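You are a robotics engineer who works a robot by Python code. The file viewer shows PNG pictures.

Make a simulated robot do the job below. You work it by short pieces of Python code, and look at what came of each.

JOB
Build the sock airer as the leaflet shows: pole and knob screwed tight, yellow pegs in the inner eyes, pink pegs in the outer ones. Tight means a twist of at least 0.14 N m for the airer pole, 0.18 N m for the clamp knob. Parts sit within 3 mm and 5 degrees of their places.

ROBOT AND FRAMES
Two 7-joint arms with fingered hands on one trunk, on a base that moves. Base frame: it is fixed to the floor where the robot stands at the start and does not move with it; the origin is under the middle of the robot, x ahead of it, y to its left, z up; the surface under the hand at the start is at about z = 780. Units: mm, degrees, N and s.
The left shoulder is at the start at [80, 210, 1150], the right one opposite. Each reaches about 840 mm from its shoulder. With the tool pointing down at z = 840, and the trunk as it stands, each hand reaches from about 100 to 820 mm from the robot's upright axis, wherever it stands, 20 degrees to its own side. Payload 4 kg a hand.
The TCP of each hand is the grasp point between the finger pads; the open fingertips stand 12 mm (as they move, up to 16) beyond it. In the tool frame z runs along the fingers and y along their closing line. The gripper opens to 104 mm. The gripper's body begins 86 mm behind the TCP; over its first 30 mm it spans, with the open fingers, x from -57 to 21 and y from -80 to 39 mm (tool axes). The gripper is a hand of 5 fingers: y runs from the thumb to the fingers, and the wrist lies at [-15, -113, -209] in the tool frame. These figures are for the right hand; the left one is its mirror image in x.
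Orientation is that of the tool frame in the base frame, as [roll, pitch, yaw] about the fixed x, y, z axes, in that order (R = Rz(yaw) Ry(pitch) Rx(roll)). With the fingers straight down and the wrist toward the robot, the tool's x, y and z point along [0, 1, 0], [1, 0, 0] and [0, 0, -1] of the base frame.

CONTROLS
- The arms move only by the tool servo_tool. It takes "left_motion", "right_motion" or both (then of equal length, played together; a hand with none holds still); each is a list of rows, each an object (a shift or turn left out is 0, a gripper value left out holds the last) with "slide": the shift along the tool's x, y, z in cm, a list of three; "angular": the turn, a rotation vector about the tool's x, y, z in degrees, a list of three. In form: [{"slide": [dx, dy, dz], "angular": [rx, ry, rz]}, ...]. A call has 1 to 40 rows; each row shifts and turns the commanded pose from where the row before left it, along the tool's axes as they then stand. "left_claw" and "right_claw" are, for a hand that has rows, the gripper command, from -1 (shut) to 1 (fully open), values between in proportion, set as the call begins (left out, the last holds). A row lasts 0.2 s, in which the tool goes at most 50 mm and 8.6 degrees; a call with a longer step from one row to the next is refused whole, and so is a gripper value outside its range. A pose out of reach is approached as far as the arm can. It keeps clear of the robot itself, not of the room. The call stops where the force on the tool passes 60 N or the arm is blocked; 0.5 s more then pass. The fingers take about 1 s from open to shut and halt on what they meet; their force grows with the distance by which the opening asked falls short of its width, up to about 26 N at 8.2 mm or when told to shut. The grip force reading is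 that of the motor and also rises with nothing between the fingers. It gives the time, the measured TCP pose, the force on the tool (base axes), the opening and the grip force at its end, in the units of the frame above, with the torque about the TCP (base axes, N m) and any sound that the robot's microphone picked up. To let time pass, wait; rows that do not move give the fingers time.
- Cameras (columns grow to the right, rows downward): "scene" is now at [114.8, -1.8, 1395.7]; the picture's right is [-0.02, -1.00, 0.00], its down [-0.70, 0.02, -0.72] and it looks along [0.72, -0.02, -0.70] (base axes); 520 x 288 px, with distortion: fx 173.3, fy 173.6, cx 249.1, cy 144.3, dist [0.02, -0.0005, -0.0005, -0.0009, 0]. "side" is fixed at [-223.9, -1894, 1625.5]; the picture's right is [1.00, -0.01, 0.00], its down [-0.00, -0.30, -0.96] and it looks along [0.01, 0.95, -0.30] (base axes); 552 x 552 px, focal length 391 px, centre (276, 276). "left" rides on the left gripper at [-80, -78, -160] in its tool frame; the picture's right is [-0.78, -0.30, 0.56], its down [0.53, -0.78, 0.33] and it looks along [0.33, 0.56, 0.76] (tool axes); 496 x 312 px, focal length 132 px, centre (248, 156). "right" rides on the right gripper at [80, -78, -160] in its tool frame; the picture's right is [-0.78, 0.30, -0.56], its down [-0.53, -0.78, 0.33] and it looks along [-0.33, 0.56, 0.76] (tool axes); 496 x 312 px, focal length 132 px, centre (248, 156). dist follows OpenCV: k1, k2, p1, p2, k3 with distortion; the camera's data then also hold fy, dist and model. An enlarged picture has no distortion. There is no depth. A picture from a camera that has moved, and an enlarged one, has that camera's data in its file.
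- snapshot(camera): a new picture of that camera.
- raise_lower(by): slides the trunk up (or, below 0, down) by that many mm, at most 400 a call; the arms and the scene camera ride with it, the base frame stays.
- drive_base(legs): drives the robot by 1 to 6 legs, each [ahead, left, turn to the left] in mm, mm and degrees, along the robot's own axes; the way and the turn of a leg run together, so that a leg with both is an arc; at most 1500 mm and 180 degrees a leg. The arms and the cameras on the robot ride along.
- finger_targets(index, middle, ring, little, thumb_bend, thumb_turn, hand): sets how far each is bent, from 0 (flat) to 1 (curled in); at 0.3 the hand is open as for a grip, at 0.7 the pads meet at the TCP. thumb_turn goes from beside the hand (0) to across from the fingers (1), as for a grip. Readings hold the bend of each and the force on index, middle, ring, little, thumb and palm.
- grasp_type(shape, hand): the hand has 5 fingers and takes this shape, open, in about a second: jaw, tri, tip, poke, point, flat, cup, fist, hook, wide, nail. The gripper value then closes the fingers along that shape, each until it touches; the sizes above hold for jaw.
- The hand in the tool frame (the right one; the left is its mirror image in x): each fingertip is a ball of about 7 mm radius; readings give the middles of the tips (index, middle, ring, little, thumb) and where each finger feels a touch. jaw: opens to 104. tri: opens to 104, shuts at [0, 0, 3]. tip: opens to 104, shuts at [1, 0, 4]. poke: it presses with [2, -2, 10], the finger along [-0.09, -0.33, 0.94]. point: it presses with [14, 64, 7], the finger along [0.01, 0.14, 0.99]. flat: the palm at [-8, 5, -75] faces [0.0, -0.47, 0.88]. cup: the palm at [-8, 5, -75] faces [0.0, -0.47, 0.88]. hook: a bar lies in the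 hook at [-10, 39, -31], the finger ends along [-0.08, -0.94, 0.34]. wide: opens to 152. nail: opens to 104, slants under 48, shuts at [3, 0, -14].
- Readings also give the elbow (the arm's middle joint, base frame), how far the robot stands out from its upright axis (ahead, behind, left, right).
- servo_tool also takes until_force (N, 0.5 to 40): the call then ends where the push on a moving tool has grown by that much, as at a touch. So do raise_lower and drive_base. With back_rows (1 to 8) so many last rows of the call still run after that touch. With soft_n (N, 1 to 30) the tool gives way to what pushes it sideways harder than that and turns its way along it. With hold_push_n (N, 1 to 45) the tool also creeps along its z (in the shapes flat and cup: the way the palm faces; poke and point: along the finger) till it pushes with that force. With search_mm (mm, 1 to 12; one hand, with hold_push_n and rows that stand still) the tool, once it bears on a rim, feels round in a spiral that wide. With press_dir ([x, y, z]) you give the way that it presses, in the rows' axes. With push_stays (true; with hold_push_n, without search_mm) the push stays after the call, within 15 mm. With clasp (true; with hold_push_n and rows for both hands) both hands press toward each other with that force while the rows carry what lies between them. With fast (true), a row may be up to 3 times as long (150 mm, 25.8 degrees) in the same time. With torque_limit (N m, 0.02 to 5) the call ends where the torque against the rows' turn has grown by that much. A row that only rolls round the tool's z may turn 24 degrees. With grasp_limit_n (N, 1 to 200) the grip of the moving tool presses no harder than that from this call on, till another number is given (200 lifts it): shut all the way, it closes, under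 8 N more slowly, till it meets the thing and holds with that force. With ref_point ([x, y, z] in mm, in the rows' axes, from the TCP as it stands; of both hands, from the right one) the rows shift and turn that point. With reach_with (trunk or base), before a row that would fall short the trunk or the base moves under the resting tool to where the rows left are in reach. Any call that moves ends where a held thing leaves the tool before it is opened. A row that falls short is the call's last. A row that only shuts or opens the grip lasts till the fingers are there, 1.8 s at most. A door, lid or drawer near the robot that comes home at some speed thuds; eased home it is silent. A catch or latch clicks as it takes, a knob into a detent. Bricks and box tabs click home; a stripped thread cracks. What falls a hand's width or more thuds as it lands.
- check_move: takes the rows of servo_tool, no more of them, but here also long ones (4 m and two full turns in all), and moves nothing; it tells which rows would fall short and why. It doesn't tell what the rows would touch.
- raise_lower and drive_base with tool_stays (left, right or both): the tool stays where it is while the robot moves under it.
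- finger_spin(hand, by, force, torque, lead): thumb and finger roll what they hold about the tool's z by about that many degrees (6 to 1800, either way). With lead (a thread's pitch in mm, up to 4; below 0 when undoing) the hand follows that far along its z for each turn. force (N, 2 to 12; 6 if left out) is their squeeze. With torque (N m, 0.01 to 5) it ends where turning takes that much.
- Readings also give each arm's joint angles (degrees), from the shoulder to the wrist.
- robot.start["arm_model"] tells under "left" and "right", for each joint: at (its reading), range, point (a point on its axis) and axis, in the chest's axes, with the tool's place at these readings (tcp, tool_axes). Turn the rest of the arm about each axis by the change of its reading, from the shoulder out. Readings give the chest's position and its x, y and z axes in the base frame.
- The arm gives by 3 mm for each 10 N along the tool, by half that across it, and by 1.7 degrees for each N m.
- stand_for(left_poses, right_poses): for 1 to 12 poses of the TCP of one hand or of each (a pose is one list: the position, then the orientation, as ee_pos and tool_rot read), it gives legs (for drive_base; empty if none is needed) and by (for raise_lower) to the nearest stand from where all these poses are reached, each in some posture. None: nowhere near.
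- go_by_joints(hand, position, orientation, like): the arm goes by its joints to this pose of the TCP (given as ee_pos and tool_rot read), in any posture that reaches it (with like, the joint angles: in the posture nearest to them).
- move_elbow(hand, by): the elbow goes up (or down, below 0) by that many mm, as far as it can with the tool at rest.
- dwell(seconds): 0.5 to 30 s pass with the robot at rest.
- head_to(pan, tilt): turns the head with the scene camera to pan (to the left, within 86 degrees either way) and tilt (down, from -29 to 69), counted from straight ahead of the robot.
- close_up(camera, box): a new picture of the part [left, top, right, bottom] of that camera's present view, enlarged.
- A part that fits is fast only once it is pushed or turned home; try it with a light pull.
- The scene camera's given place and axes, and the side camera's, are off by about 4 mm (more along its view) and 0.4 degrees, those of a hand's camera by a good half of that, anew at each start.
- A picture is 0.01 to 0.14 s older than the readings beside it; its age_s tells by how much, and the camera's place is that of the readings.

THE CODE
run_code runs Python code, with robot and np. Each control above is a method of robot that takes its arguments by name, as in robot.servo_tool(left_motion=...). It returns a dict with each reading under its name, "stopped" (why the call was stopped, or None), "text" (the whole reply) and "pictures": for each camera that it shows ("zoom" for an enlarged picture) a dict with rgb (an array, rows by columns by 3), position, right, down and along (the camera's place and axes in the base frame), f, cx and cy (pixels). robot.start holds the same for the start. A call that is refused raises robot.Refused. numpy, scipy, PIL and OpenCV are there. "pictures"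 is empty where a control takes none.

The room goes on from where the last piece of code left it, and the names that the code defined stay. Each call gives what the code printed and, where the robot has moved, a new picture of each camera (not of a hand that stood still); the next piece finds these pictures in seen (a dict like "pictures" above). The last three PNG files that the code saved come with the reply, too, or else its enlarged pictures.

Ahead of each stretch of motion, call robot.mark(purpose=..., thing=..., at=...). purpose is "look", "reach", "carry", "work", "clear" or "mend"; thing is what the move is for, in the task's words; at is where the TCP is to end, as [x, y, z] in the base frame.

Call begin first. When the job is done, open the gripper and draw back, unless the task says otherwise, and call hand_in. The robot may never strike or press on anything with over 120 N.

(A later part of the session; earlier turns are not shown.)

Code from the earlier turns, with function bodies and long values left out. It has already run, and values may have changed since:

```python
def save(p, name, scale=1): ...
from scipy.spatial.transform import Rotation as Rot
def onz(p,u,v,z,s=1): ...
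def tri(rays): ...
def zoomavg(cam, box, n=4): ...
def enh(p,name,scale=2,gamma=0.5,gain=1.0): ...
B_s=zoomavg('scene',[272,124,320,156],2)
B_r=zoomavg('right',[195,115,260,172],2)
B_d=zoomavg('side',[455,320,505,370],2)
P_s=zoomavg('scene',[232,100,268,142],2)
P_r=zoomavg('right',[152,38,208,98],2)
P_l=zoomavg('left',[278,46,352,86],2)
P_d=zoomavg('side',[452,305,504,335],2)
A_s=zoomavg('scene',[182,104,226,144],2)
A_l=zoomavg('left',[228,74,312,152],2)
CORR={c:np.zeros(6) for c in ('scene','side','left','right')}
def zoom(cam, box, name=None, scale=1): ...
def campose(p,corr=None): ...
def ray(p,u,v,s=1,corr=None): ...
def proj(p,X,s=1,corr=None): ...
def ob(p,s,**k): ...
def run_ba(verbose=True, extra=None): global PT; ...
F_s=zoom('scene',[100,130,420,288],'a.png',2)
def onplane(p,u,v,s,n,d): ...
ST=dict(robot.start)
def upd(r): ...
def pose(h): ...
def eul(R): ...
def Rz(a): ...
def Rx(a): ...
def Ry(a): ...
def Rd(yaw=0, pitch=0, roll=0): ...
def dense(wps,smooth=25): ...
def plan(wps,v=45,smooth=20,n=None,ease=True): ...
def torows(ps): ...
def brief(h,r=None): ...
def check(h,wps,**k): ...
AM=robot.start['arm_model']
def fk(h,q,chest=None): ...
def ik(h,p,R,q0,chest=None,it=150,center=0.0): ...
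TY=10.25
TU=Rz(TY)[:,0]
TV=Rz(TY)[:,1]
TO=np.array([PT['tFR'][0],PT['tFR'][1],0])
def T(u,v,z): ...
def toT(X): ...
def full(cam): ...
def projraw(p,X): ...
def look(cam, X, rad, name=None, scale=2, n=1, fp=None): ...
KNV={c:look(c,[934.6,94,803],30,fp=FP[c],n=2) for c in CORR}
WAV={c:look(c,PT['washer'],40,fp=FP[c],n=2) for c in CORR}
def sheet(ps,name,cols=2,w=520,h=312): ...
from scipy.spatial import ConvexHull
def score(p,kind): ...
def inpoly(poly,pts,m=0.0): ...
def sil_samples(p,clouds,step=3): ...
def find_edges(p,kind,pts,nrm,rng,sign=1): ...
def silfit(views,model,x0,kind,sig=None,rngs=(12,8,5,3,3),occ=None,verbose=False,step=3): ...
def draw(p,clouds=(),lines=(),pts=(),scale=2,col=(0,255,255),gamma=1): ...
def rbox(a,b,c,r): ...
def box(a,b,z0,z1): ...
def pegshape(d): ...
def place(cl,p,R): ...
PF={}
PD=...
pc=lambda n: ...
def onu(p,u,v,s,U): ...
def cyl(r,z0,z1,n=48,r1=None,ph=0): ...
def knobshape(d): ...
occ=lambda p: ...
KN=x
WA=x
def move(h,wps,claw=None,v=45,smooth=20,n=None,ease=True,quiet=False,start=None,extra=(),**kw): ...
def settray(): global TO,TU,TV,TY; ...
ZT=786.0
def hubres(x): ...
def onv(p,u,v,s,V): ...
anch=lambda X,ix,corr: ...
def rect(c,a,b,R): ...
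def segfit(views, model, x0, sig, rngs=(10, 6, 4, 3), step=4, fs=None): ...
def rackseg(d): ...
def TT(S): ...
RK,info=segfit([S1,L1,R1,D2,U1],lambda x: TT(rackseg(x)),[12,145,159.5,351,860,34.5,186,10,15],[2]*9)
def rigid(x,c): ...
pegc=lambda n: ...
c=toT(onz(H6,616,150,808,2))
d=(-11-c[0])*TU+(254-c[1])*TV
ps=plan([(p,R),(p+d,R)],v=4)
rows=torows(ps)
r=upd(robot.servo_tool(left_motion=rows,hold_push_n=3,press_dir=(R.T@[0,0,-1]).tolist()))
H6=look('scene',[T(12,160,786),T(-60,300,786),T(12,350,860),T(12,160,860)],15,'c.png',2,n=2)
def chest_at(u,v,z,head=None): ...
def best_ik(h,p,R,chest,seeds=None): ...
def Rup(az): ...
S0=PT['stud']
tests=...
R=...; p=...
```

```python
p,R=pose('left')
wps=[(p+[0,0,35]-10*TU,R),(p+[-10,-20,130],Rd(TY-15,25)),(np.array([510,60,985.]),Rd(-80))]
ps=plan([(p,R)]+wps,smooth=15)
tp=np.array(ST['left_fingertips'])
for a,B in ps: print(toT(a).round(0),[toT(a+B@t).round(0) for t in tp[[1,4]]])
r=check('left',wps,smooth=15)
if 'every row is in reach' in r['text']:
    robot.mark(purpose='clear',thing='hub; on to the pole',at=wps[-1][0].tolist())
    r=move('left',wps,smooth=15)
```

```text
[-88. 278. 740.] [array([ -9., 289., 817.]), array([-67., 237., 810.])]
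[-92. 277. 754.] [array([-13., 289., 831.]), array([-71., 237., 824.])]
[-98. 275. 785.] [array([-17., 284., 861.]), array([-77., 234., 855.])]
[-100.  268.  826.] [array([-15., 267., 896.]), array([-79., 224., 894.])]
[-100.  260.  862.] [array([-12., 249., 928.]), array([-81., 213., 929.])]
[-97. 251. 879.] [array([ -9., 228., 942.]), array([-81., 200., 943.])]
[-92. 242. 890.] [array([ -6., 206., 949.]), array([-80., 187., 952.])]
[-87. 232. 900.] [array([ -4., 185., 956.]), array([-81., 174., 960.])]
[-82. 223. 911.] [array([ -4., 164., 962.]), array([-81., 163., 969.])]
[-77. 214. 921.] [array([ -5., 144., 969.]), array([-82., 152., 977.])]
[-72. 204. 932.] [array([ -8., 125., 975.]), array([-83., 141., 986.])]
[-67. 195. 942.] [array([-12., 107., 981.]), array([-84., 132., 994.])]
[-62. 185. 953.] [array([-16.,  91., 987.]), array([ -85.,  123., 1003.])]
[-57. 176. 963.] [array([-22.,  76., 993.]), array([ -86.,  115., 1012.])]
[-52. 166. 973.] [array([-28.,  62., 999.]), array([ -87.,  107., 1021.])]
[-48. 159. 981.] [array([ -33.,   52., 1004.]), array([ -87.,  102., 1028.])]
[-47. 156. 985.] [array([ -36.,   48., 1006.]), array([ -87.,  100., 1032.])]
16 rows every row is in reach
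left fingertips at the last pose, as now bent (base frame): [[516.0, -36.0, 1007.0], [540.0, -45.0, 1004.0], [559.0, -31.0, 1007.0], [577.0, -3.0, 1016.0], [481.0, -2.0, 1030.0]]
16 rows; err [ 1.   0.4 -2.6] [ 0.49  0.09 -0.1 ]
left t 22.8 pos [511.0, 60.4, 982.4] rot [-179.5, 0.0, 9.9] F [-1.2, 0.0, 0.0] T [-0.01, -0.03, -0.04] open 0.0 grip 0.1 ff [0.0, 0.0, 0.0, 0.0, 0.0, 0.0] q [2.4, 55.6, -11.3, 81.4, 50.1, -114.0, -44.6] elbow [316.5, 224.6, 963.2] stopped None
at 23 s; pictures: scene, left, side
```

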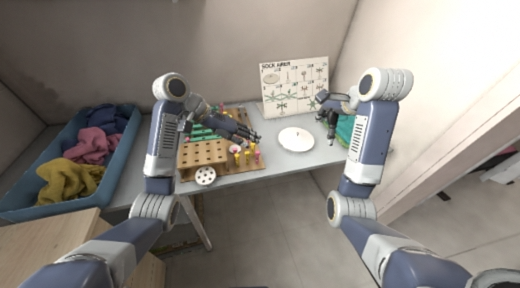

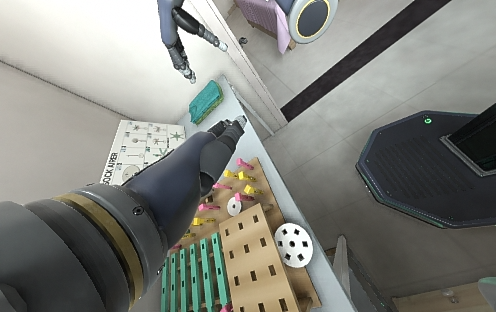

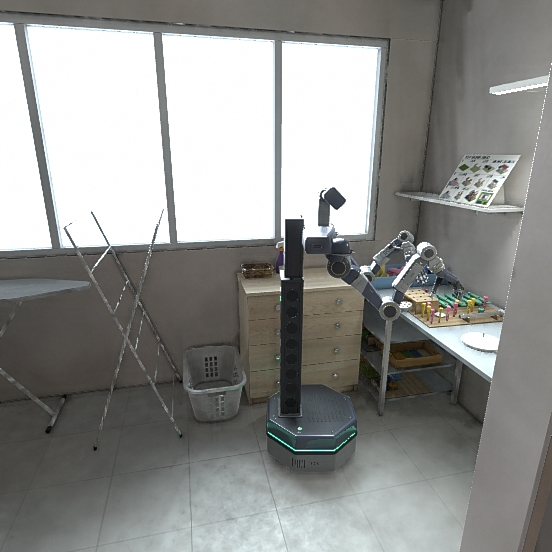

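```python
def armseg(full=False):
    # arm frame: origin on the top face over the tenon, x toward the tip
    o=[(-7,-7),(24,-7),(24,-11),(174,-11),(174,11),(24,11),(24,7),(-7,7)]
    S=[([*o[i],0],[*o[(i+1)%8],0]) for i in range(8)]
    for x in (85,155): S+=rect(np.array([x,0,0.]),14.6,10.2,np.eye(3))
    return np.array(S,float)
ARMSEG=armseg()
FP={c:full(c) for c in CORR}
Rarm=look('right',[T(210,170,820),T(470,170,820),T(210,300,820)],15,n=2,fp=FP['right'])
Larm=look('left',[T(210,170,820),T(470,170,820),T(210,350,820),T(470,350,820)],15,n=2,fp=FP['left'])
Lrack=look('left',[T(12,160,860),T(145,351,860),T(12,351,860),T(145,160,860)],10,n=2,fp=FP['left'])
ARM={}
for k in range(6):
    x,info=segfit([A_s,A_l,Rarm,P_d],lambda x: TT(ARMSEG@Rz(x[3]-90).T+x[:3]),[210+52*k,341,819.6,0],[2,2,1,1],rngs=(5,3,3)); ARM[k+1]=x; print(k+1,x,info['n'],info['med'])
# pole: bottom centre, heading, tilt; radius, collar place and radius
def poleshape(d):
    r,c0,c1,rc,rs,s1,rt,L=d
    return [cyl(r,0,c0),np.vstack([cyl(r+1,c0-3,c0-2.99),cyl(rc,c0,c1)]),cyl(rs,c1,s1),cyl(rt,s1,L)]
def polepose(x): return T(*x[:3]),Rz(TY+x[3])@Ry(90-x[4])
x,info=silfit([P_s,P_r,P_l,P_d],lambda x: place(poleshape(x[5:]),*polepose(x)),[189.5,32.6,813.3,0,0,11,248,251,21,6,294,5,308],'E',sig=[2,2,2,1,1,2,4,4,3,2,5,2,5],rngs=(8,5,3,3)); POLE=x; print(x,info)
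sheet([draw(p,place(poleshape(x[5:]),*polepose(x)),scale=2) for p in (P_l,P_r)],'a.png',1,992,624)
def baseshape(d): return [cyl(d[0],1,d[1],96)]
x,info=silfit([B_s,B_r,B_d],lambda x: place([np.vstack([cyl(x[2],781,790,96),cyl(x[2]-2,793,793.01,96)]),cyl(x[3],x[4],x[5])],[x[0],x[1],0],np.eye(3)),[*PT['stud'][:2],90,5,814,829.6],'E',sig=[2,2,4,1,2,2],rngs=(10,6,3,3)); BASE=x; print('base',x,toT([*x[:2],x[5]]),info)
sheet([draw(p,place([np.vstack([cyl(x[2],781,790,96),cyl(x[2]-2,793,793.01,96)]),cyl(x[3],x[4],x[5])],[x[0],x[1],0],np.eye(3)),scale=2) for p in (B_r,B_s)],'b.png',1,992,624)
draw(A_l,lines=np.concatenate([TT(ARMSEG@Rz(x[3]-90).T+x[:3]) for x in ARM.values()])).save('c.png')
```

```text
1 [211.32 340.8  818.39  -0.01] [173, 140, 223] 0.29
2 [263.49 340.84 818.27   0.07] [166, 133, 190, 39] 0.33
3 [314.29 340.88 819.37   0.05] [160, 119, 154, 116] 0.33
4 [365.94 340.87 819.47   0.15] [146, 112, 125, 140] 0.4
5 [418.3  340.97 819.27  -0.01] [141, 107, 83, 141] 0.23
6 [470.4  340.97 819.16  -0.04] [136, 100, 66, 133] 0.21
[190.04  32.84 812.39  -0.03  -0.08  10.96 247.32 249.92  20.01   5.74 290.56   4.36 308.8 ] {'n': [182, 244, 340, 338], 'med': 0.3104227453438019, 'sd': array([0.2 , 0.06, 0.09, 0.03, 0.03, 0.03, 0.51, 0.46, 0.16, 0.2 , 1.86, 0.41, 1.16])}
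base [ 762.32 -258.76   90.01    5.02  814.    828.94] [ 145.9  -201.88  828.94] {'n': [295, 264, 312], 'med': 0.33197575992740797, 'sd': array([0.07, 0.07, 0.05, 0.85, 2.  , 0.54])}
at 23 s; pictures: a.png, b.png, c.png
```

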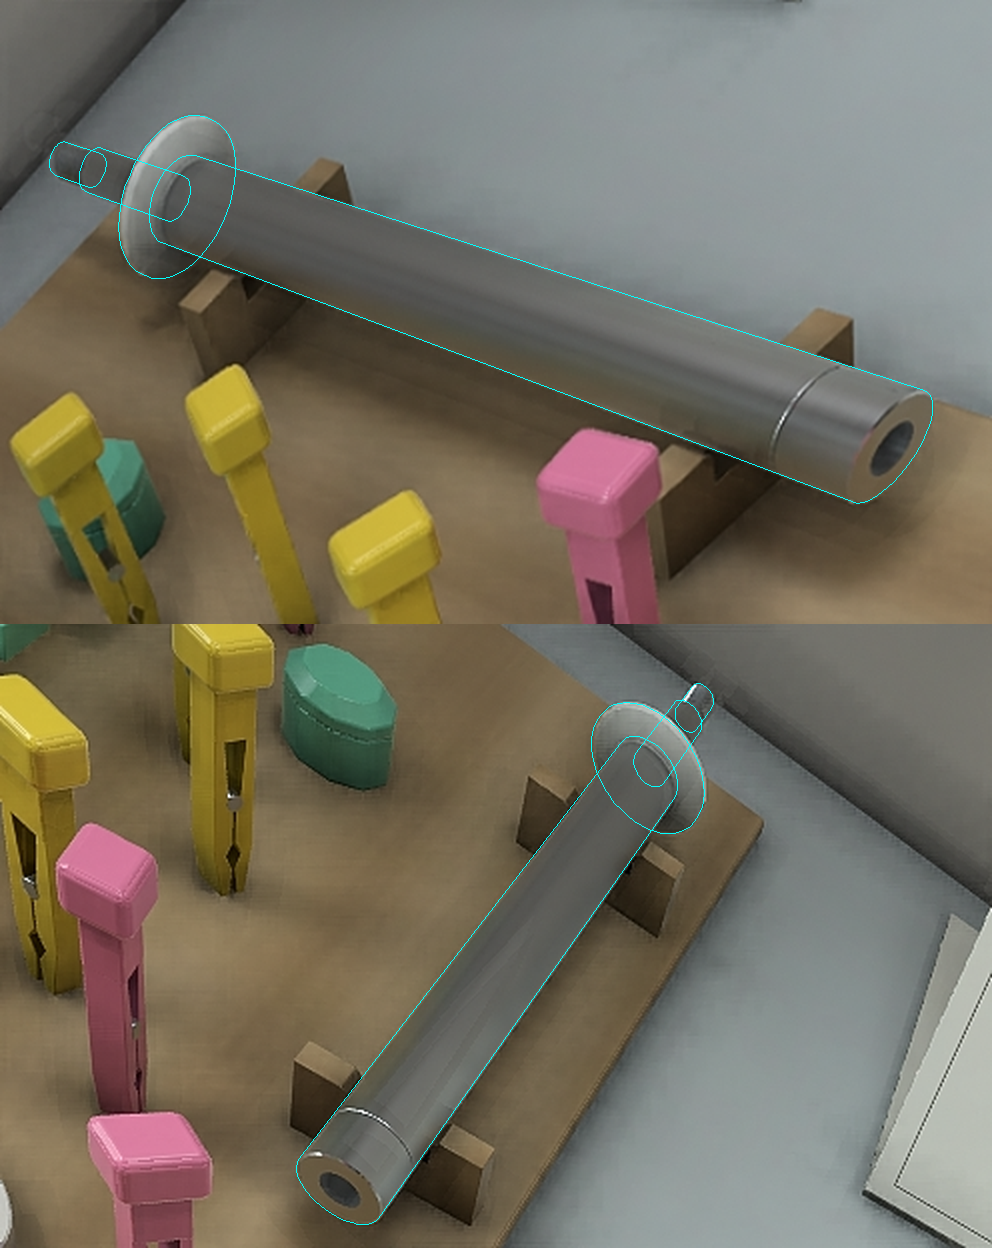

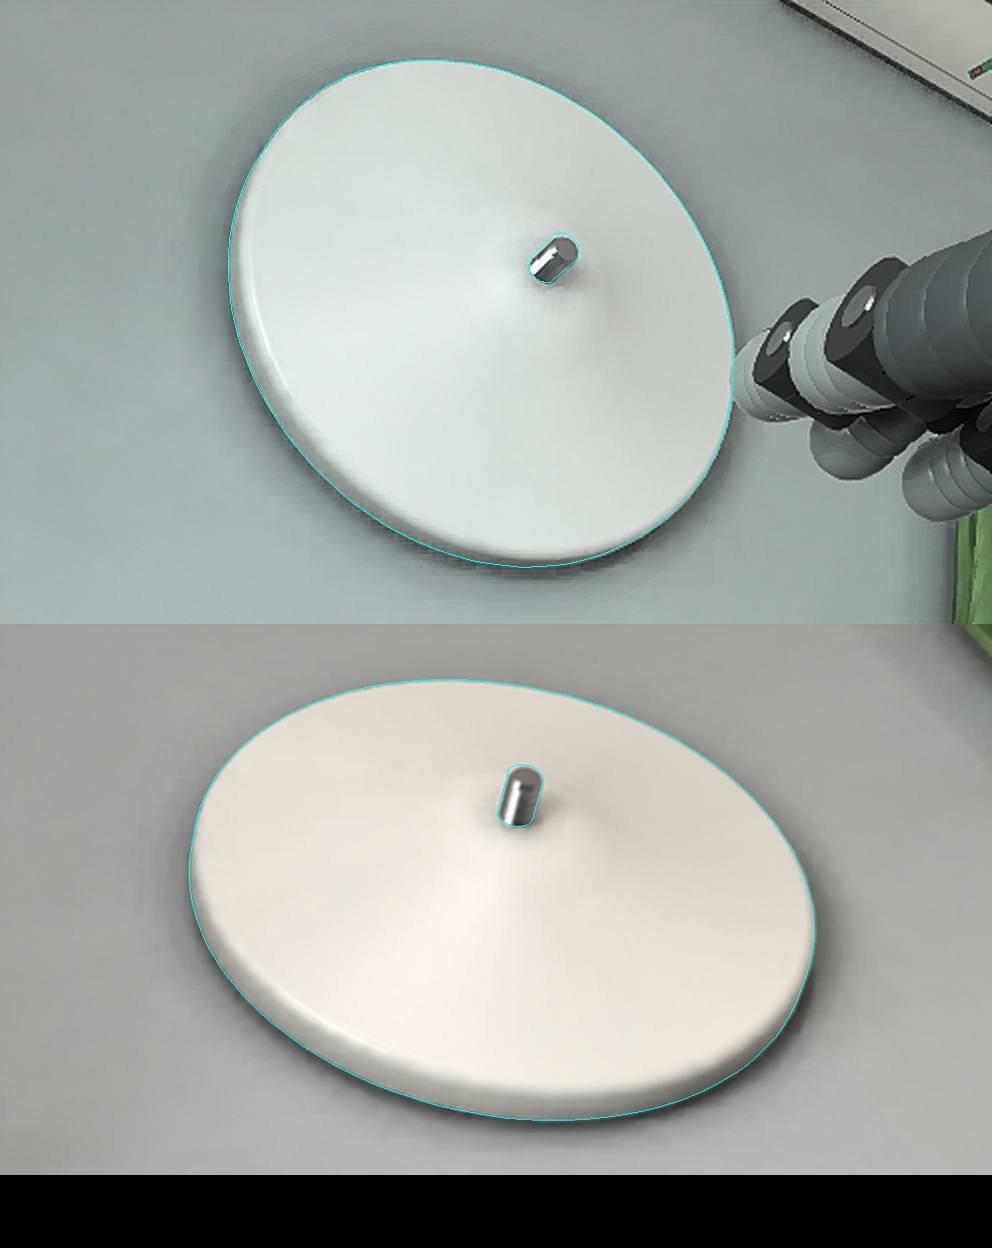

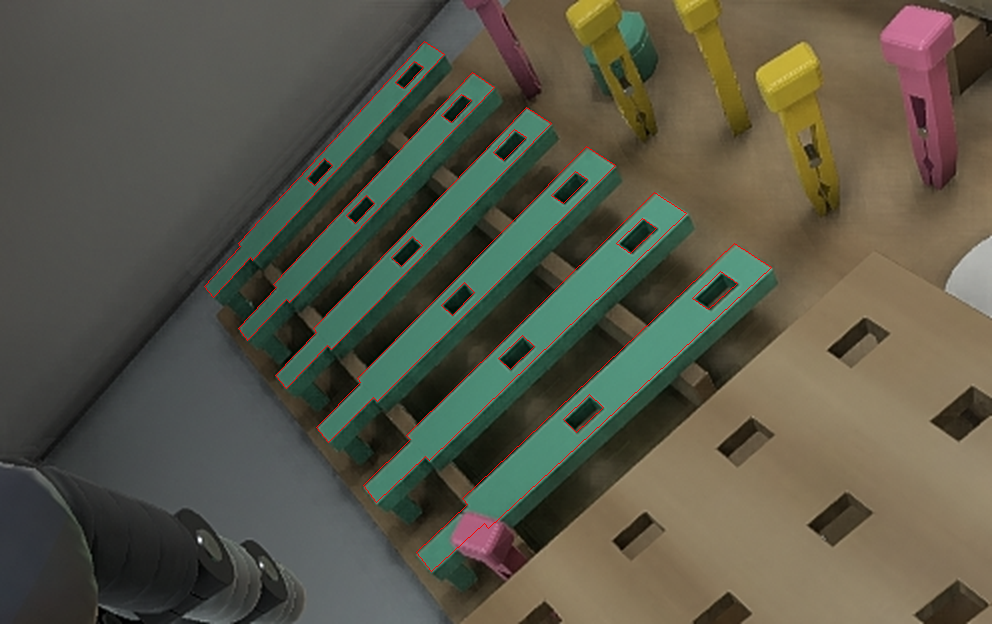

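```python
PG={n:np.array([*toT(PF[n][:3]),PF[n][3]-TY]) for n in PF}
ARM={k:np.array([158.+52*k,341,819.6,0]) for k in range(1,7)}
x,info=silfit(list(KNV.values()),lambda x: place(knobshape(x[3:]),[x[0],x[1],ZT],Rz(x[2])),KN+[2,0,0,0,0,0,0],'G',sig=[3,3,20,3,3,3,3],occ=lambda p: pegc('Y6')+pegc('Y5') if p['cam'] in('scene','left') else []); KN=x; KNT=toT([*x[:2],ZT]); print('knob',KNT,x[2:])
x,info=silfit(list(WAV.values()),lambda x: place([cyl(x[2],ZT,x[3])],[x[0],x[1],0],np.eye(3)),WA+[2,0,0,-3],'E',sig=[3,3,3,3],rngs=(10,6,4,3)); WAT=toT([*x[:2],x[3]]); print('washer',WAT,x[2])
STUD=toT([*BASE[:2],829.0])
TO0,TY0=TO.copy(),TY
Sn=look('scene',[T(12,160,860),T(145,351,860),T(12,351,860),T(145,160,860)],10,n=2); Dn=look('side',[T(12,160,860),T(145,351,860),T(12,351,860),T(145,160,860)],10,n=2)
x,info=segfit([Sn,Dn],lambda x: TT(rackseg(RK)@Rz(x[2]).T+[x[0],x[1],0]),[0,0,0],[3,3,1]); print('tray moved?',x,info)
goal=T(-247,30,0); cur=np.array(ST['robot x, y, heading']); dth=TY-cur[2]
d=Rz(-cur[2]-dth/2)@(goal-[cur[0],cur[1],0]); print(goal,d,dth)
robot.mark(purpose='reach',thing='airer pole',at=T(315,33,813).tolist())
r=upd(robot.drive_base(legs=[[float(d[0]),float(d[1]),float(dth)]])); print(r['text'])
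```

```text
knob [381.33 113.08 786.  ] [ 0.44 15.38 22.38 11.17 26.68]
washer [131.83 114.99 795.53] 27.78240896331081
tray moved? [-0.22 -0.09  0.02] {'n': [571, 484], 'med': 0.38, 'sd': array([0.25, 0.09, 0.05])}
[334.89 -99.25   0.  ] [ 327.97 -130.88    0.  ] 9.983971333720902
t: 25.4
left_ee_pos: [828.6, 46.3, 983.4]
left_tool_rot: [-179.8, -0.2, 19.6]
left_contact_force: [-0.2, 0.2, -0.3]
left_wrist_torque: [0.0, -0.04, 0.01]
left_opening: 0.0
left_grasp_force: 0.1
left_shape: flat
left_bend: [0.0, 0.0, 0.0, 0.02, 0.7, 0.0]
left_finger forces: [0.1, 0.1, 0.1, 0.1, 0.1, 0.0]
left_fingertips: [[-10.8, 96.3, -23.7], [11.0, 107.9, -21.3], [32.3, 97.2, -25.0], [54.4, 72.6, -33.0], [-40.5, 56.2, -46.8]]
left_joint angles: [2.4, 55.4, -11.1, 81.8, 50.0, -114.0, -44.5]
left_elbow: [610.0, 172.6, 961.9]
right_ee_pos: [924.5, -262.8, 1021.3]
right_tool_rot: [180.0, 0.1, 99.6]
right_contact_force: [-0.1, 0.0, -1.0]
right_wrist_torque: [0.0, 0.0, 0.03]
right_opening: 103.9
right_grasp_force: 0.1
right_shape: jaw
right_bend: [0.3, 0.3, 0.3, 0.3, 0.3, 0.97]
right_finger forces: [0.0, 0.0, 0.1, 0.1, 0.0, 0.0]
right_fingertips: [[5.7, 58.0, 2.6], [-10.7, 59.5, 4.1], [-28.6, 58.5, -0.4], [-42.7, 57.1, -18.9], [-0.5, -59.5, 1.5]]
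right_joint angles: [12.4, 54.5, -2.6, 95.6, 9.0, -113.1, -3.8]
right_elbow: [683.3, -303.2, 959.6]
trunk travel left (down, up): [-525.0, 315.0]
robot x, y, heading: [335.8, -101.0, 9.5]
stands out: [629.0, 270.0, 277.0, 323.0]
chest position: [336.2, -98.5, 1151.1]
chest axes: [[0.9859, 0.1672, -0.0007], [-0.1672, 0.9859, -0.0001], [0.0006, 0.0002, 1.0]]
head pan, tilt: [-1.3, 44.2]
at 25 s; pictures: scene, right, left, side, 292_zoom.png, 294_zoom.png, 295_zoom.png
```

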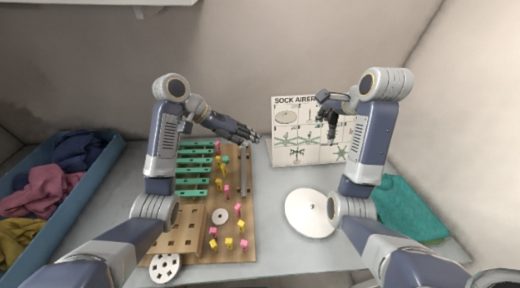

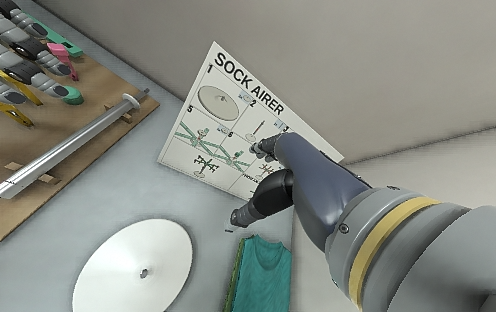

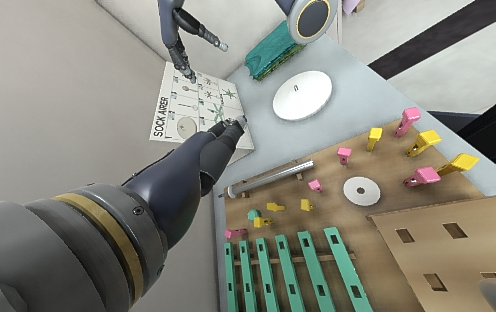

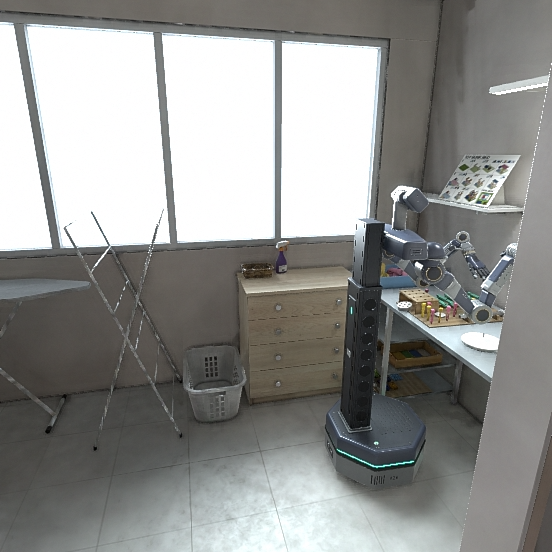

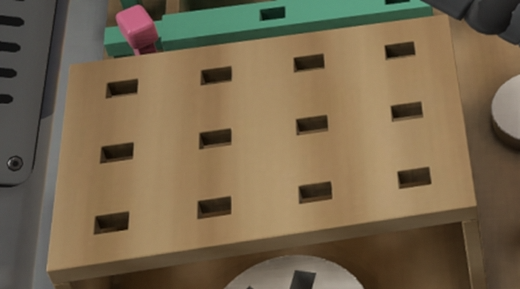

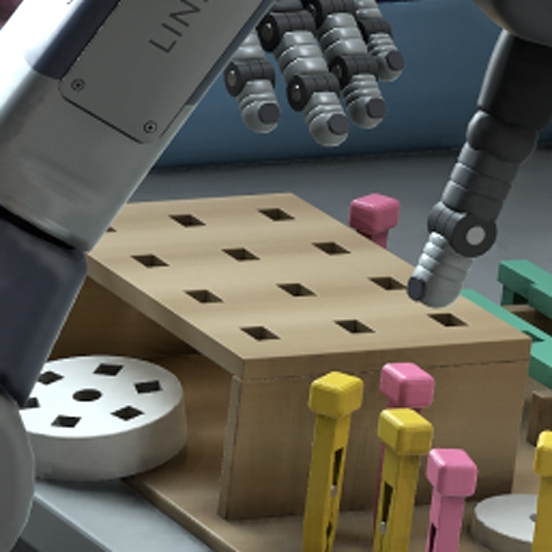

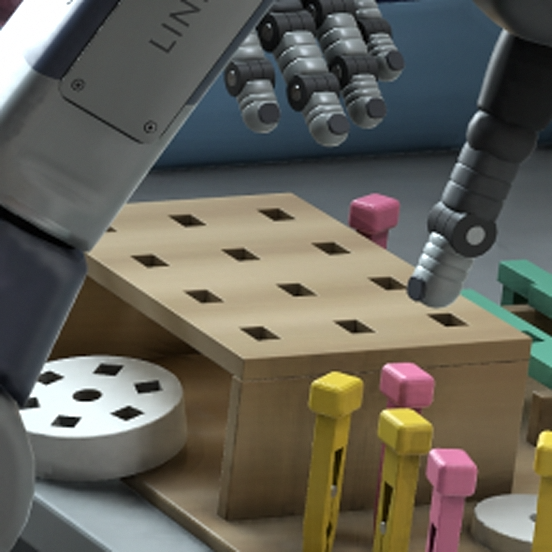

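```python
def silsegs(p,clouds):
    S=[]
    o,Rc=campose(p)
    if min(((c-o)@Rc[:,2]).min() for c in clouds)<20: return S
    uvs=[proj(p,c) for c in clouds]; hs=[ConvexHull(u).vertices for u in uvs]
    for k,(c,u,h) in enumerate(zip(clouds,uvs,hs)):
        for i,j in zip(h,np.roll(h,-1)):
            m=(u[i]+u[j])[None]/2
            if any(kk!=k and inpoly(uvs[kk][hs[kk]],m,0.5)[0] for kk in range(len(clouds))): continue
            S.append((c[i],c[j]))
    return S
ONTRAY=set(PG)|{'A%d'%k for k in ARM}|{'washer','knob','pole'}
TRAYD=[-0.5,486,-0.5,358]
def pegT(n): return place(pegshape(PD),T(*PG[n][:3]),Rz(PG[n][3]+TY))
def baseT(): return place([np.vstack([cyl(90,781,790,32),cyl(88,793,793.01,32)])],T(STUD[0],STUD[1],0),np.eye(3))
LEAFT=[]
def worldsegs(p,parts='all'):
    S=list(TT(rackseg(RK)))
    for k,x in ARM.items():
        if 'A%d'%k in ONTRAY: S+=list(TT(ARMSEG@Rz(x[3]-90).T+x[:3]))
    for n in PG:
        if n in ONTRAY: S+=silsegs(p,pegT(n))
    if 'washer' in ONTRAY: S+=silsegs(p,place([cyl(27.8,ZT,WAT[2],24)*[1.004,1.004,1]],T(WAT[0],WAT[1],0),np.eye(3)))
    if 'pole' in ONTRAY: S+=silsegs(p,place(poleshape(POLE[5:]),*polepose(POLE)))
    S+=silsegs(p,[c*[1,1,1] for c in place([np.vstack([cyl(90.1,781,790,48),cyl(88.1,793,793.01,48)])],T(STUD[0],STUD[1],0),np.eye(3))])
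    S+=list(TT(LEAFT)) if len(LEAFT) else []
    return np.array(S)
def regworld(views,sig,x0=None,rngs=(10,6,4,3),c=None):
    # how the known things seem moved in these views (shift, rotation vector about c)
    c=T(200,100,820) if c is None else c
    segs={id(p):worldsegs(p) for p in views}
    return segfit(views,lambda x,p: rigid(x,c)(segs[id(p)]),np.zeros(6) if x0 is None else x0,sig,rngs=rngs)
FP={c:full(c) for c in CORR}
V1=look('scene',[T(0,0,786),T(0,250,860),T(200,0,786),T(200,250,860)],10,n=2,fp=FP['scene'])
V2=look('scene',[T(190,0,786),T(190,300,820),T(490,0,786),T(490,300,860)],10,n=2,fp=FP['scene'])
V3=look('scene',[T(*STUD)],100,n=2,fp=FP['scene'])
x,info=regworld([V1,V2,V3],[10,10,.01,.001,.001,1],rngs=(25,18,10,6,4,3)); print(x,info)
x2,info=regworld([V1,V2,V3],[10,10,3,.3,.3,1],x0=x,rngs=(6,4,3)); print(x2,info)
c=T(200,100,820)
sheet([draw(p,lines=rigid(x,c)(worldsegs(p)),scale=2) for p in (V1,V2,V3)],'a.png',1,1040,578)
```

```text
[-5.13  1.74  0.   -0.   -0.   -0.21] {'n': [629, 884, 142], 'med': 0.21, 'sd': array([0.06, 0.07, 0.01, 0.  , 0.  , 0.02])}
[-5.35  1.64  0.46 -0.04  0.03 -0.22] {'n': [628, 883, 144], 'med': 0.2, 'sd': array([0.15, 0.09, 0.28, 0.05, 0.06, 0.03])}
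at 25 s; pictures: a.png
```

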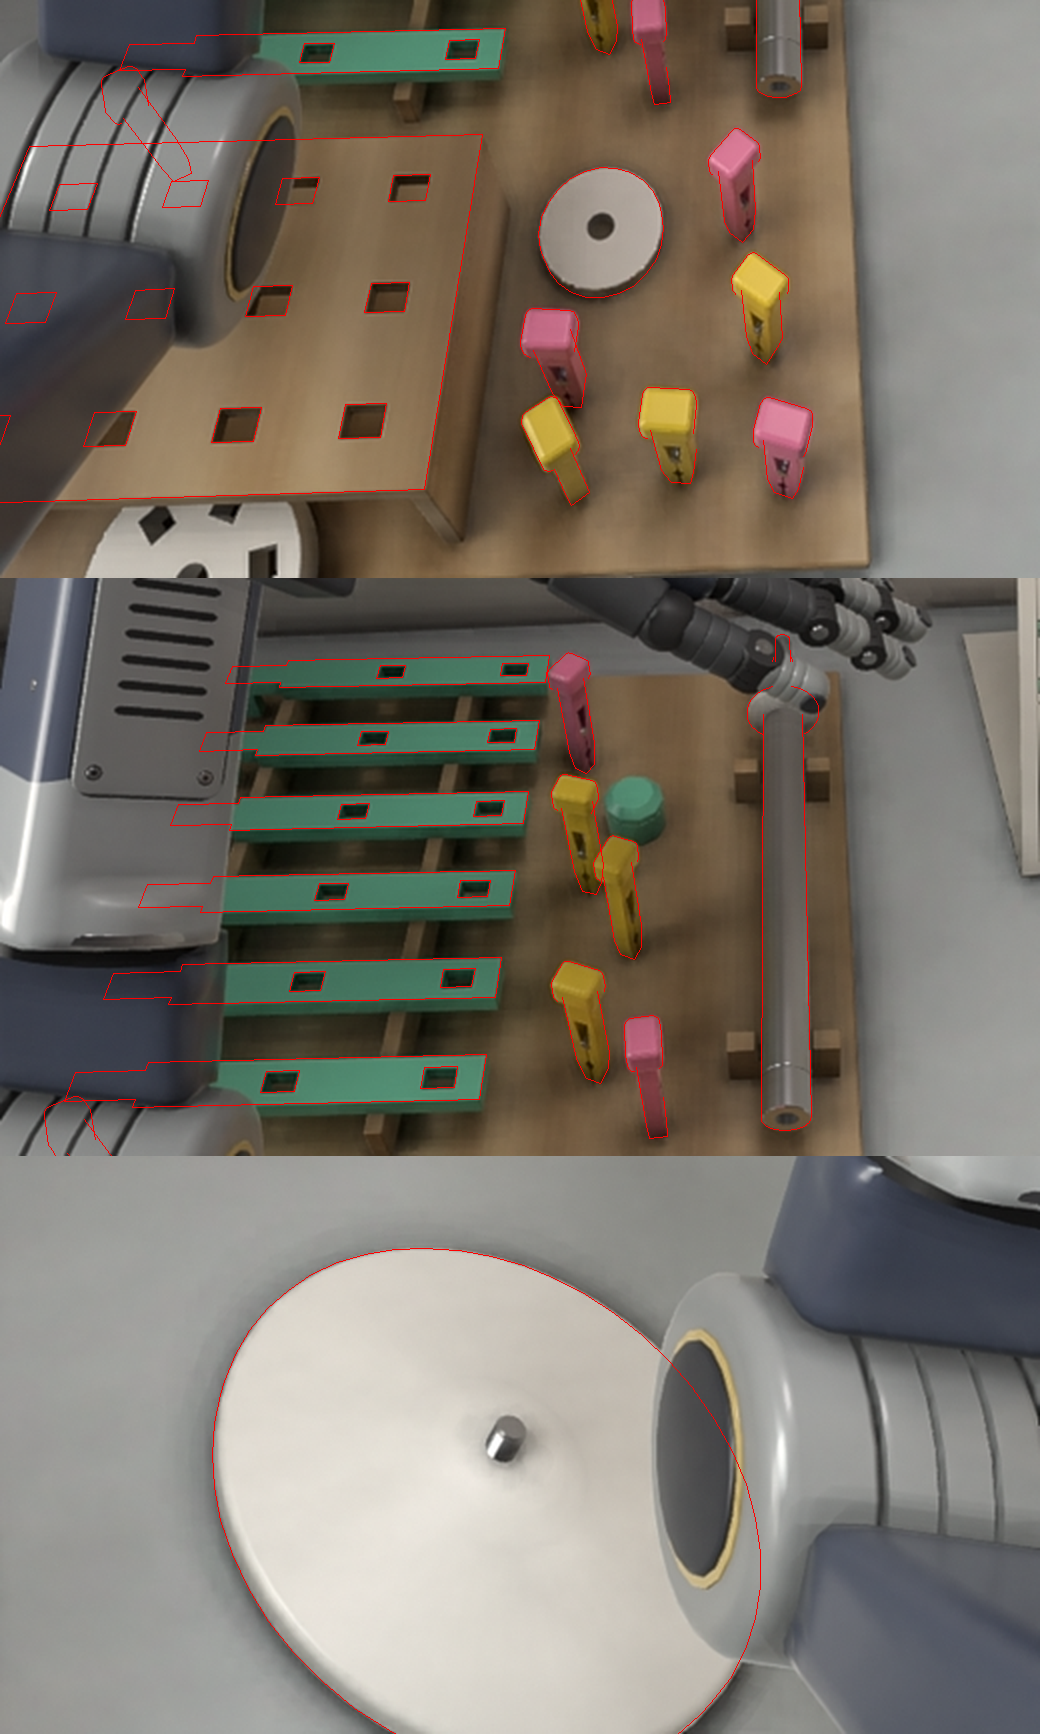

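```python
G=rigid(x,c); TO=G(TO); TO[2]=0; TY=TY+x[5]; TU=Rz(TY)[:,0]; TV=Rz(TY)[:,1]; print(TO,TY)
pd=full('side'); o,_=campose(pd); SIDEFIX=np.concatenate([G(o)-o,[0,0,x[5]]]); print(pd['position'],SIDEFIX)
def zoom(cam, box, name=None, scale=1):
    r = robot.close_up(camera=cam, box=[float(b) for b in box])
    p = dict(r['pictures']['zoom']); p['cam']=cam
    if cam=='side': p['fix']=SIDEFIX
    if name: save(p,name,scale)
    return p
def full(cam):
    r=robot.snapshot(camera=cam); p=dict(r['pictures'][cam]); p['cam']=cam
    if cam=='side': p['fix']=SIDEFIX
    return p
r=robot.snapshot(camera='left'); print(r.keys())
def tiles(cam,fp,X,rad=10,n=1):
    return [look(cam,x,rad,n=n,fp=fp) for x in X]
def visible(fp,X,m=5):
    o,Rc=campose(fp); X=np.atleast_2d(X); uv=projraw(fp,X); H,W=fp['rgb'].shape[:2]
    return ((X-o)@Rc[:,2]>30)&(uv[:,0]>m)&(uv[:,0]<W-m)&(uv[:,1]>m)&(uv[:,1]<H-m)
def regions():
    return [[T(12,160,860),T(145,351,860),T(12,351,860),T(145,160,860)],[T(20,20,786),T(20,130,866),T(140,20,866),T(160,145,786),T(20,20,866)],
            [T(200,170,820),T(200,348,820),T(480,170,820),T(480,348,820)],[T(190,20,800),T(200,130,866),T(430,150,866),T(490,20,800)],
            [T(STUD[0]+a,STUD[1]+b,785) for a,b in((90,0),(-90,0),(0,90),(0,-90))]]
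HLOG=[]
def handreg(h,name=None,extra=(),use=None,verbose=True):
    # true pose of the tool, from its camera and the known things
    fp=full(h); vs=[]
    for i,X in enumerate(regions()):
        if use is not None and i not in use: continue
        X=np.array(X); g=np.vstack([X,(X+X.mean(0))/2,X.mean(0)]); k=visible(fp,g)
        if k.sum()>=3: vs.append(look(h,g[k],12,fp=fp))
    vs+=list(extra)
    p,R=pose(h); x,info=regworld(vs,[2,2,2,.4,.4,.4],rngs=(16,10,6,4,3),c=p)
    Rm=Rot.from_rotvec(np.radians(x[3:])).as_matrix(); pt=p-Rm.T@x[:3]; Rt=Rm.T@R
    HLOG.append((h,ST['t'],p,R,pt,Rt,info['sd']))
    if verbose: print(h,'true-read',pt-p,-x[3:],'in tool',R.T@(pt-p),info)
    if name: sheet([draw(v,lines=[s for s in rigid(x,p)(worldsegs(v))],scale=1) for v in vs],name,2,496,312)
    o,_=campose(fp); fix=np.concatenate([pt+Rm.T@(o-p)-o,-x[3:]])
    return pt,Rt,fix
handreg('left','a.png'); handreg('right','b.png')
```

```text
[577.7  -83.13   0.  ] 9.8693951595853
[ -223.9 -1894.   1625.5] [-12.4    5.45   0.     0.     0.    -0.21]
dict_keys(['stopped', 'text', 'taken', 'pictures'])
left true-read [0.92 2.21 0.12] [-0.06  0.18 -0.07] in tool [ 1.61 -1.77 -0.11] {'n': [447, 1157, 509, 182], 'med': 0.19, 'sd': array([0.11, 0.08, 0.09, 0.02, 0.04, 0.01])}
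right true-read [ 1.88  0.45 -1.04] [0.14 0.26 0.2 ] in tool [0.14 1.93 1.04] {'n': [418, 195], 'med': 0.27, 'sd': array([0.94, 0.52, 0.68, 0.13, 0.21, 0.04])}
at 25 s; pictures: a.png, b.png
```

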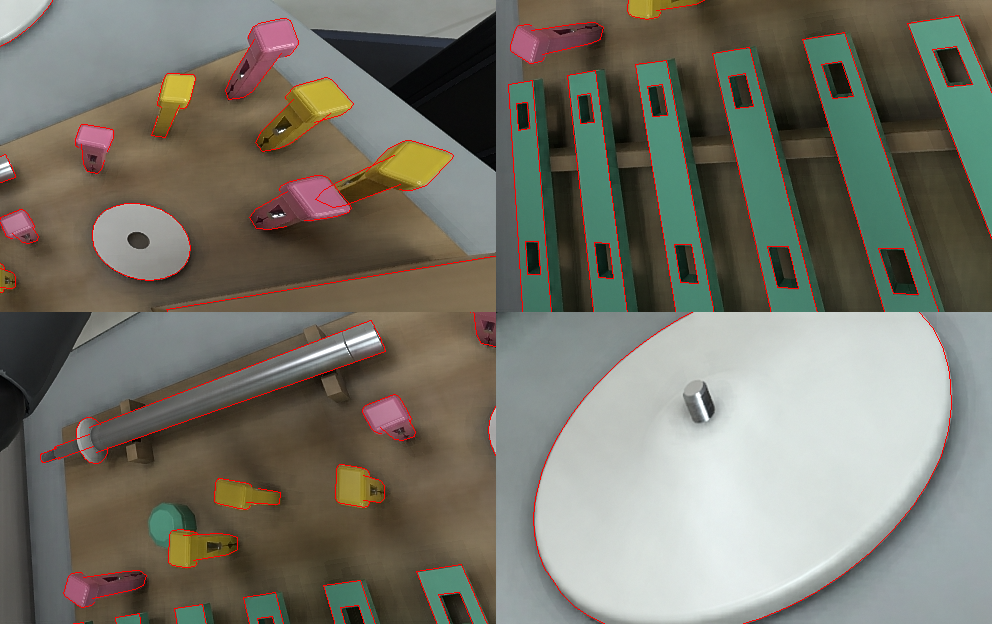

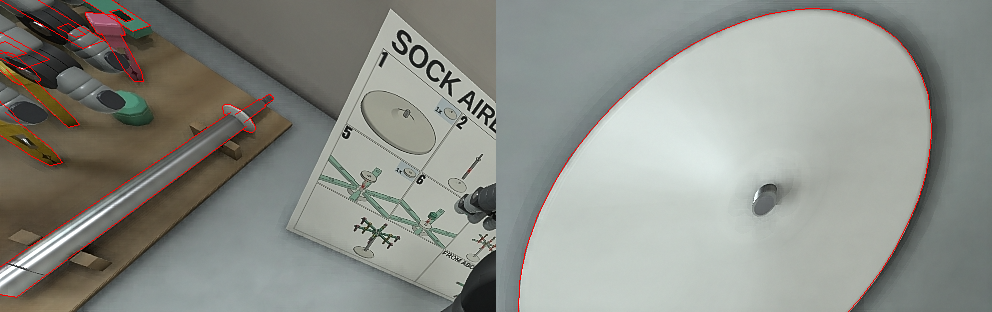

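```python
robot.mark(purpose='reach',thing='airer pole',at=T(315,33,813).tolist())
r=upd(robot.grasp_type(shape='jaw',hand='left')); r=upd(robot.grasp_type(shape='tip',hand='right'))
for h in ('left','right'): print(h,ST[h+'_fingertips'],ST[h+'_bend'],ST[h+'_opening']); brief(h)
p,R=pose('right'); tips=[p+R@t for t in ST['right_fingertips']]
X=tips+[p+R@[0,-50,-110],p+R@[0,40,-70]]
HL=look('left',X,20,n=2); draw(HL,pts=tips,gamma=.7).save('a.png')
HS=look('scene',X,20,n=2); draw(HS,pts=tips,gamma=.7).save('b.png')
p,R=pose('left'); tips=[p+R@t for t in ST['left_fingertips']]
X=tips+[p+R@[0,-50,-110],p+R@[0,40,-70]]
HS2=look('scene',X,20,n=2); draw(HS2,pts=tips,gamma=.7).save('c.png')
```

```text
left [[-6.4, 58.0, 2.7], [11.2, 59.1, 4.0], [26.9, 59.9, 1.6], [43.2, 57.5, -20.2], [-0.4, -60.9, 1.8]] [0.3, 0.3, 0.3, 0.31, 0.15, 0.97] 99.8
left t 27.2 pos [830.5, 45.0, 983.3] rot [-179.8, -0.2, 19.6] F [0.3, -0.4, 0.3] T [0.04, -0.05, 0.03] open 99.8 grip 0.1 ff [0.1, 0.0, 0.1, 0.0, 0.0, 0.0] q [2.4, 55.4, -11.2, 81.6, 50.0, -113.9, -44.5] elbow [610.0, 172.6, 961.9] stopped None
right [[-0.6, 57.5, 2.0], [-8.7, -3.9, -45.1], [-24.6, -7.3, -52.8], [-35.7, -9.2, -55.6], [-0.5, -59.5, 1.5]] [0.31, 0.92, 0.94, 0.92, 0.33, 0.97] 97.7
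right t 27.2 pos [926.9, -263.5, 1020.1] rot [-179.9, 0.1, 99.6] F [0.0, -0.1, -0.5] T [-0.01, 0.0, -0.03] open 97.7 grip 0.2 ff [0.0, 0.0, 0.0, 0.1, 0.0, 0.1] q [12.4, 54.5, -2.7, 95.5, 9.0, -113.1, -3.8] elbow [683.3, -303.2, 959.6] stopped None
at 28 s; pictures: scene, right, left, side, a.png, b.png, c.png
```

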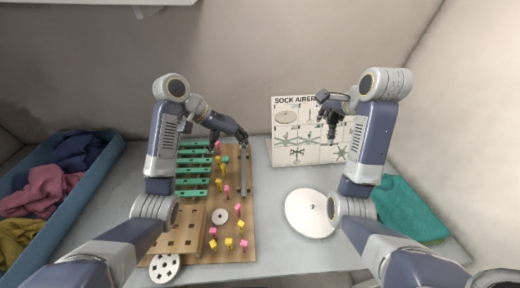

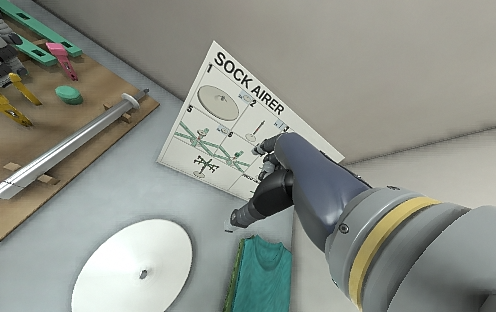

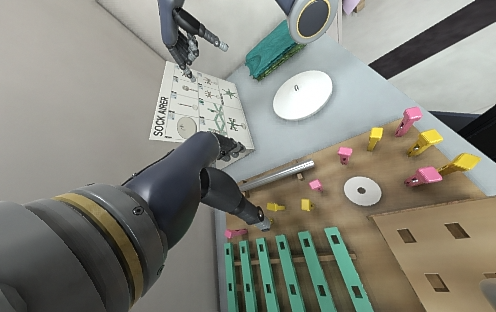

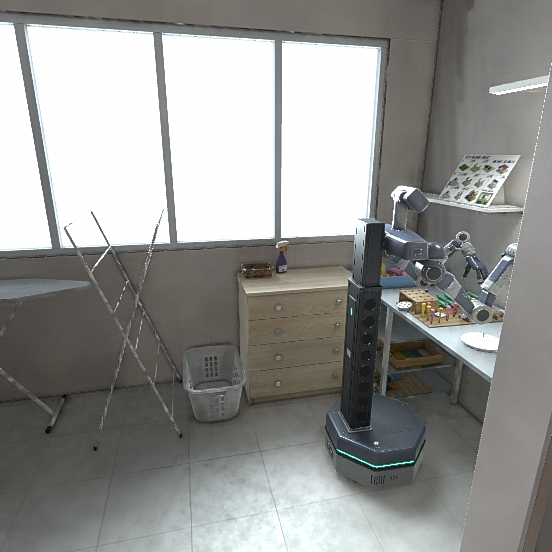

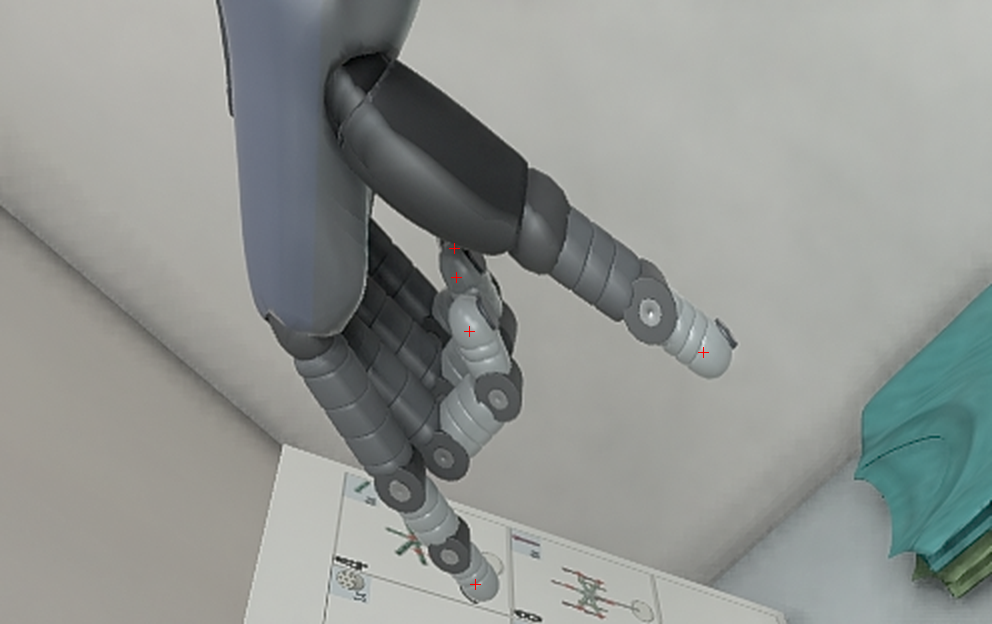

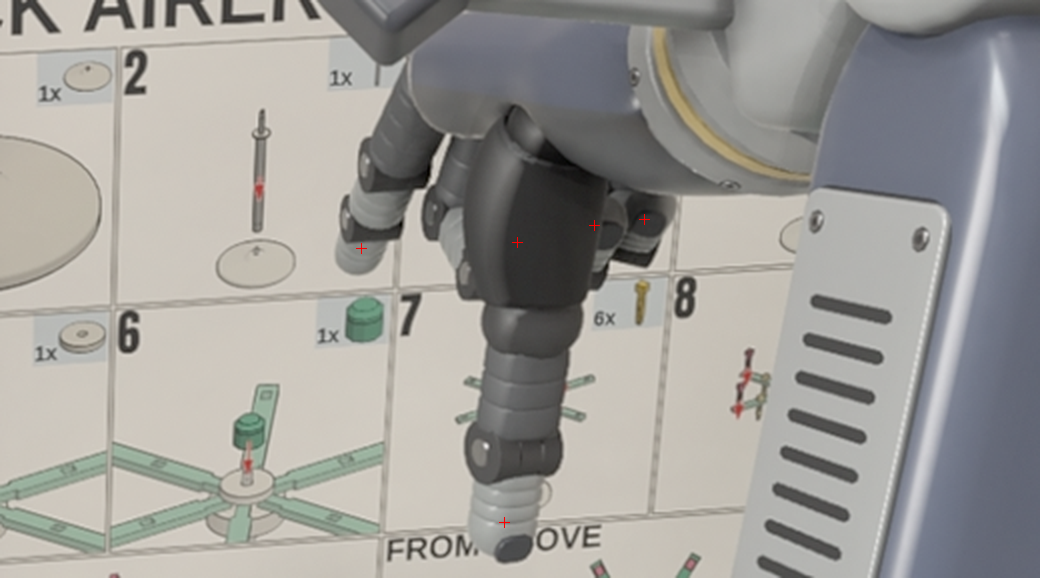

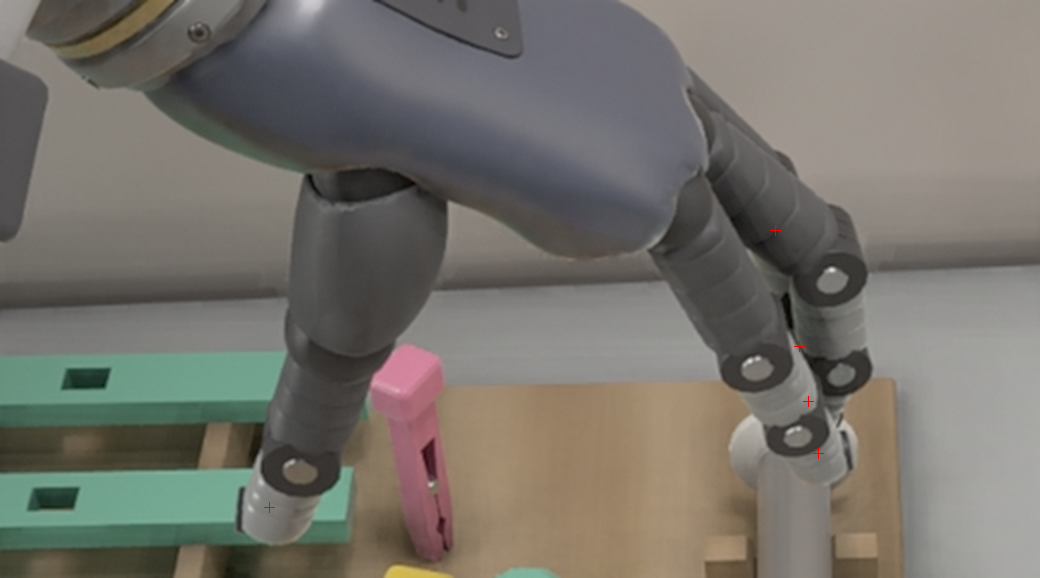

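```python
def totool(h,X): p,R=pose(h); return (np.array(X)-p)@R
def ontool(h,pic,u,v,s,xt):
    p,R=pose(h); return totool(h,onplane(pic,u,v,s,R[:,0],R[:,0]@p+xt))
print('right tip shape')
print('thumb IP cap',totool('right',tri([ray(HL,650,312,2),ray(HS,481,453,2)])[0]))
print('index PIP cap',totool('right',tri([ray(HL,400,490,2),ray(HS,365,165,2)])[0]))
print('index DIP cap',totool('right',tri([ray(HL,449,556,2),ray(HS,346,218,2)])[0]))
print('middle PIP cap',totool('right',tri([ray(HL,445,457,2),ray(HS,428,212,2)])[0]))
print('middle DIP cap',totool('right',tri([ray(HL,497,398,2),ray(HS,462,280,2)])[0]))
print('thumb MCP',totool('right',tri([ray(HL,542,222,2),ray(HS,533,322,2)])[0]))
print('thumb base',totool('right',tri([ray(HL,365,100,2),ray(HS,540,140,2)])[0]))
print('index MCP',totool('right',tri([ray(HL,305,330,2),ray(HS,432,85,2)])[0]))
print('left jaw')
for nm,uv,x in (('thumb IP',(298,470),-9),('thumb MCP',(335,350),0),('thumb base',(375,200),0),('idx MCP',(680,212),-10),('idx PIP',(756,368),-18),('idx DIP',(797,435),-15),('mid PIP',(832,280),2),('mid DIP',(842,374),3)):
    print(nm,ontool('left',HS2,*uv,2,x))
```

```text
right tip shape
thumb IP cap [ 11.39 -56.48 -19.9 ]
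index PIP cap [ 14.69  41.96 -37.72]
index DIP cap [ 10.98  50.12 -14.09]
middle PIP cap [ -0.64  29.17 -30.91]
middle DIP cap [ -0.44   1.   -30.34]
thumb MCP [  5.18 -45.7  -51.8 ]
thumb base [ 12.87 -31.66 -94.75]
index MCP [ 14.65  23.03 -77.24]
left jaw
thumb IP [ -9.   -52.51 -17.25]
thumb MCP [  0.   -41.04 -41.28]
thumb base [  0.   -27.96 -79.38]
idx MCP [-10.    30.43 -75.15]
idx PIP [-18.   43.2 -37.6]
idx DIP [-15.    51.89 -13.19]
mid PIP [  2.    62.89 -40.8 ]
mid DIP [  3.    65.11 -11.7 ]
at 28 s; pictures: none, as the robot has not moved
```

```python
robot.mark(purpose='reach',thing='airer pole',at=T(315,33,813).tolist())
r=upd(robot.raise_lower(by=100,tool_stays='left')); brief('left'); brief('right'); print(ST['chest position'])
claw=lambda w: float(np.clip(w/52-1,-1,1))
preL=(T(312,33,885),Rd(TY-90))
waitR=(T(150,-290,1200),Rd(TY+55))
check('left',[(T(305,50,935),Rd(TY-90)),preL])
check('right',[(T(300,-200,1170),Rd(TY+15)),waitR])
sheet([full('scene')],'a.png',1,520,288)
```

```text
left t 30.1 pos [830.1, 45.5, 981.4] rot [-179.7, -0.2, 19.6] F [0.5, 0.7, 0.3] T [0.03, 0.01, 0.02] open 99.8 grip 0.0 ff [0.0, 0.1, 0.0, 0.1, 0.0, 0.0] q [4.1, 42.6, -13.7, 81.1, 45.7, -103.7, -53.7] elbow [564.7, 171.8, 1011.6] stopped None
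right t 30.1 pos [926.2, -264.3, 1119.3] rot [-179.8, 0.0, 99.6] F [-0.4, 0.0, -0.5] T [0.02, 0.01, -0.01] open 97.7 grip 0.0 ff [0.0, 0.0, 0.0, 0.0, 0.0, 0.0] q [12.5, 54.9, -2.7, 95.3, 9.1, -113.3, -3.8] elbow [681.3, -305.5, 1058.3] stopped None
[337.3, -99.5, 1249.0]
3 rows every row is in reach
left fingertips at the last pose, as now bent (base frame): [[883.0, -56.0, 884.0], [900.0, -54.0, 883.0], [916.0, -52.0, 886.0], [931.0, -46.0, 907.0], [869.0, 61.0, 886.0]]
10 rows every row is in reach
right fingertips at the last pose, as now bent (base frame): [[799.0, -290.0, 1198.0], [781.0, -349.0, 1247.0], [793.0, -360.0, 1255.0], [803.0, -366.0, 1261.0], [748.0, -397.0, 1198.0]]
at 30 s; pictures: scene, right, side, a.png
```

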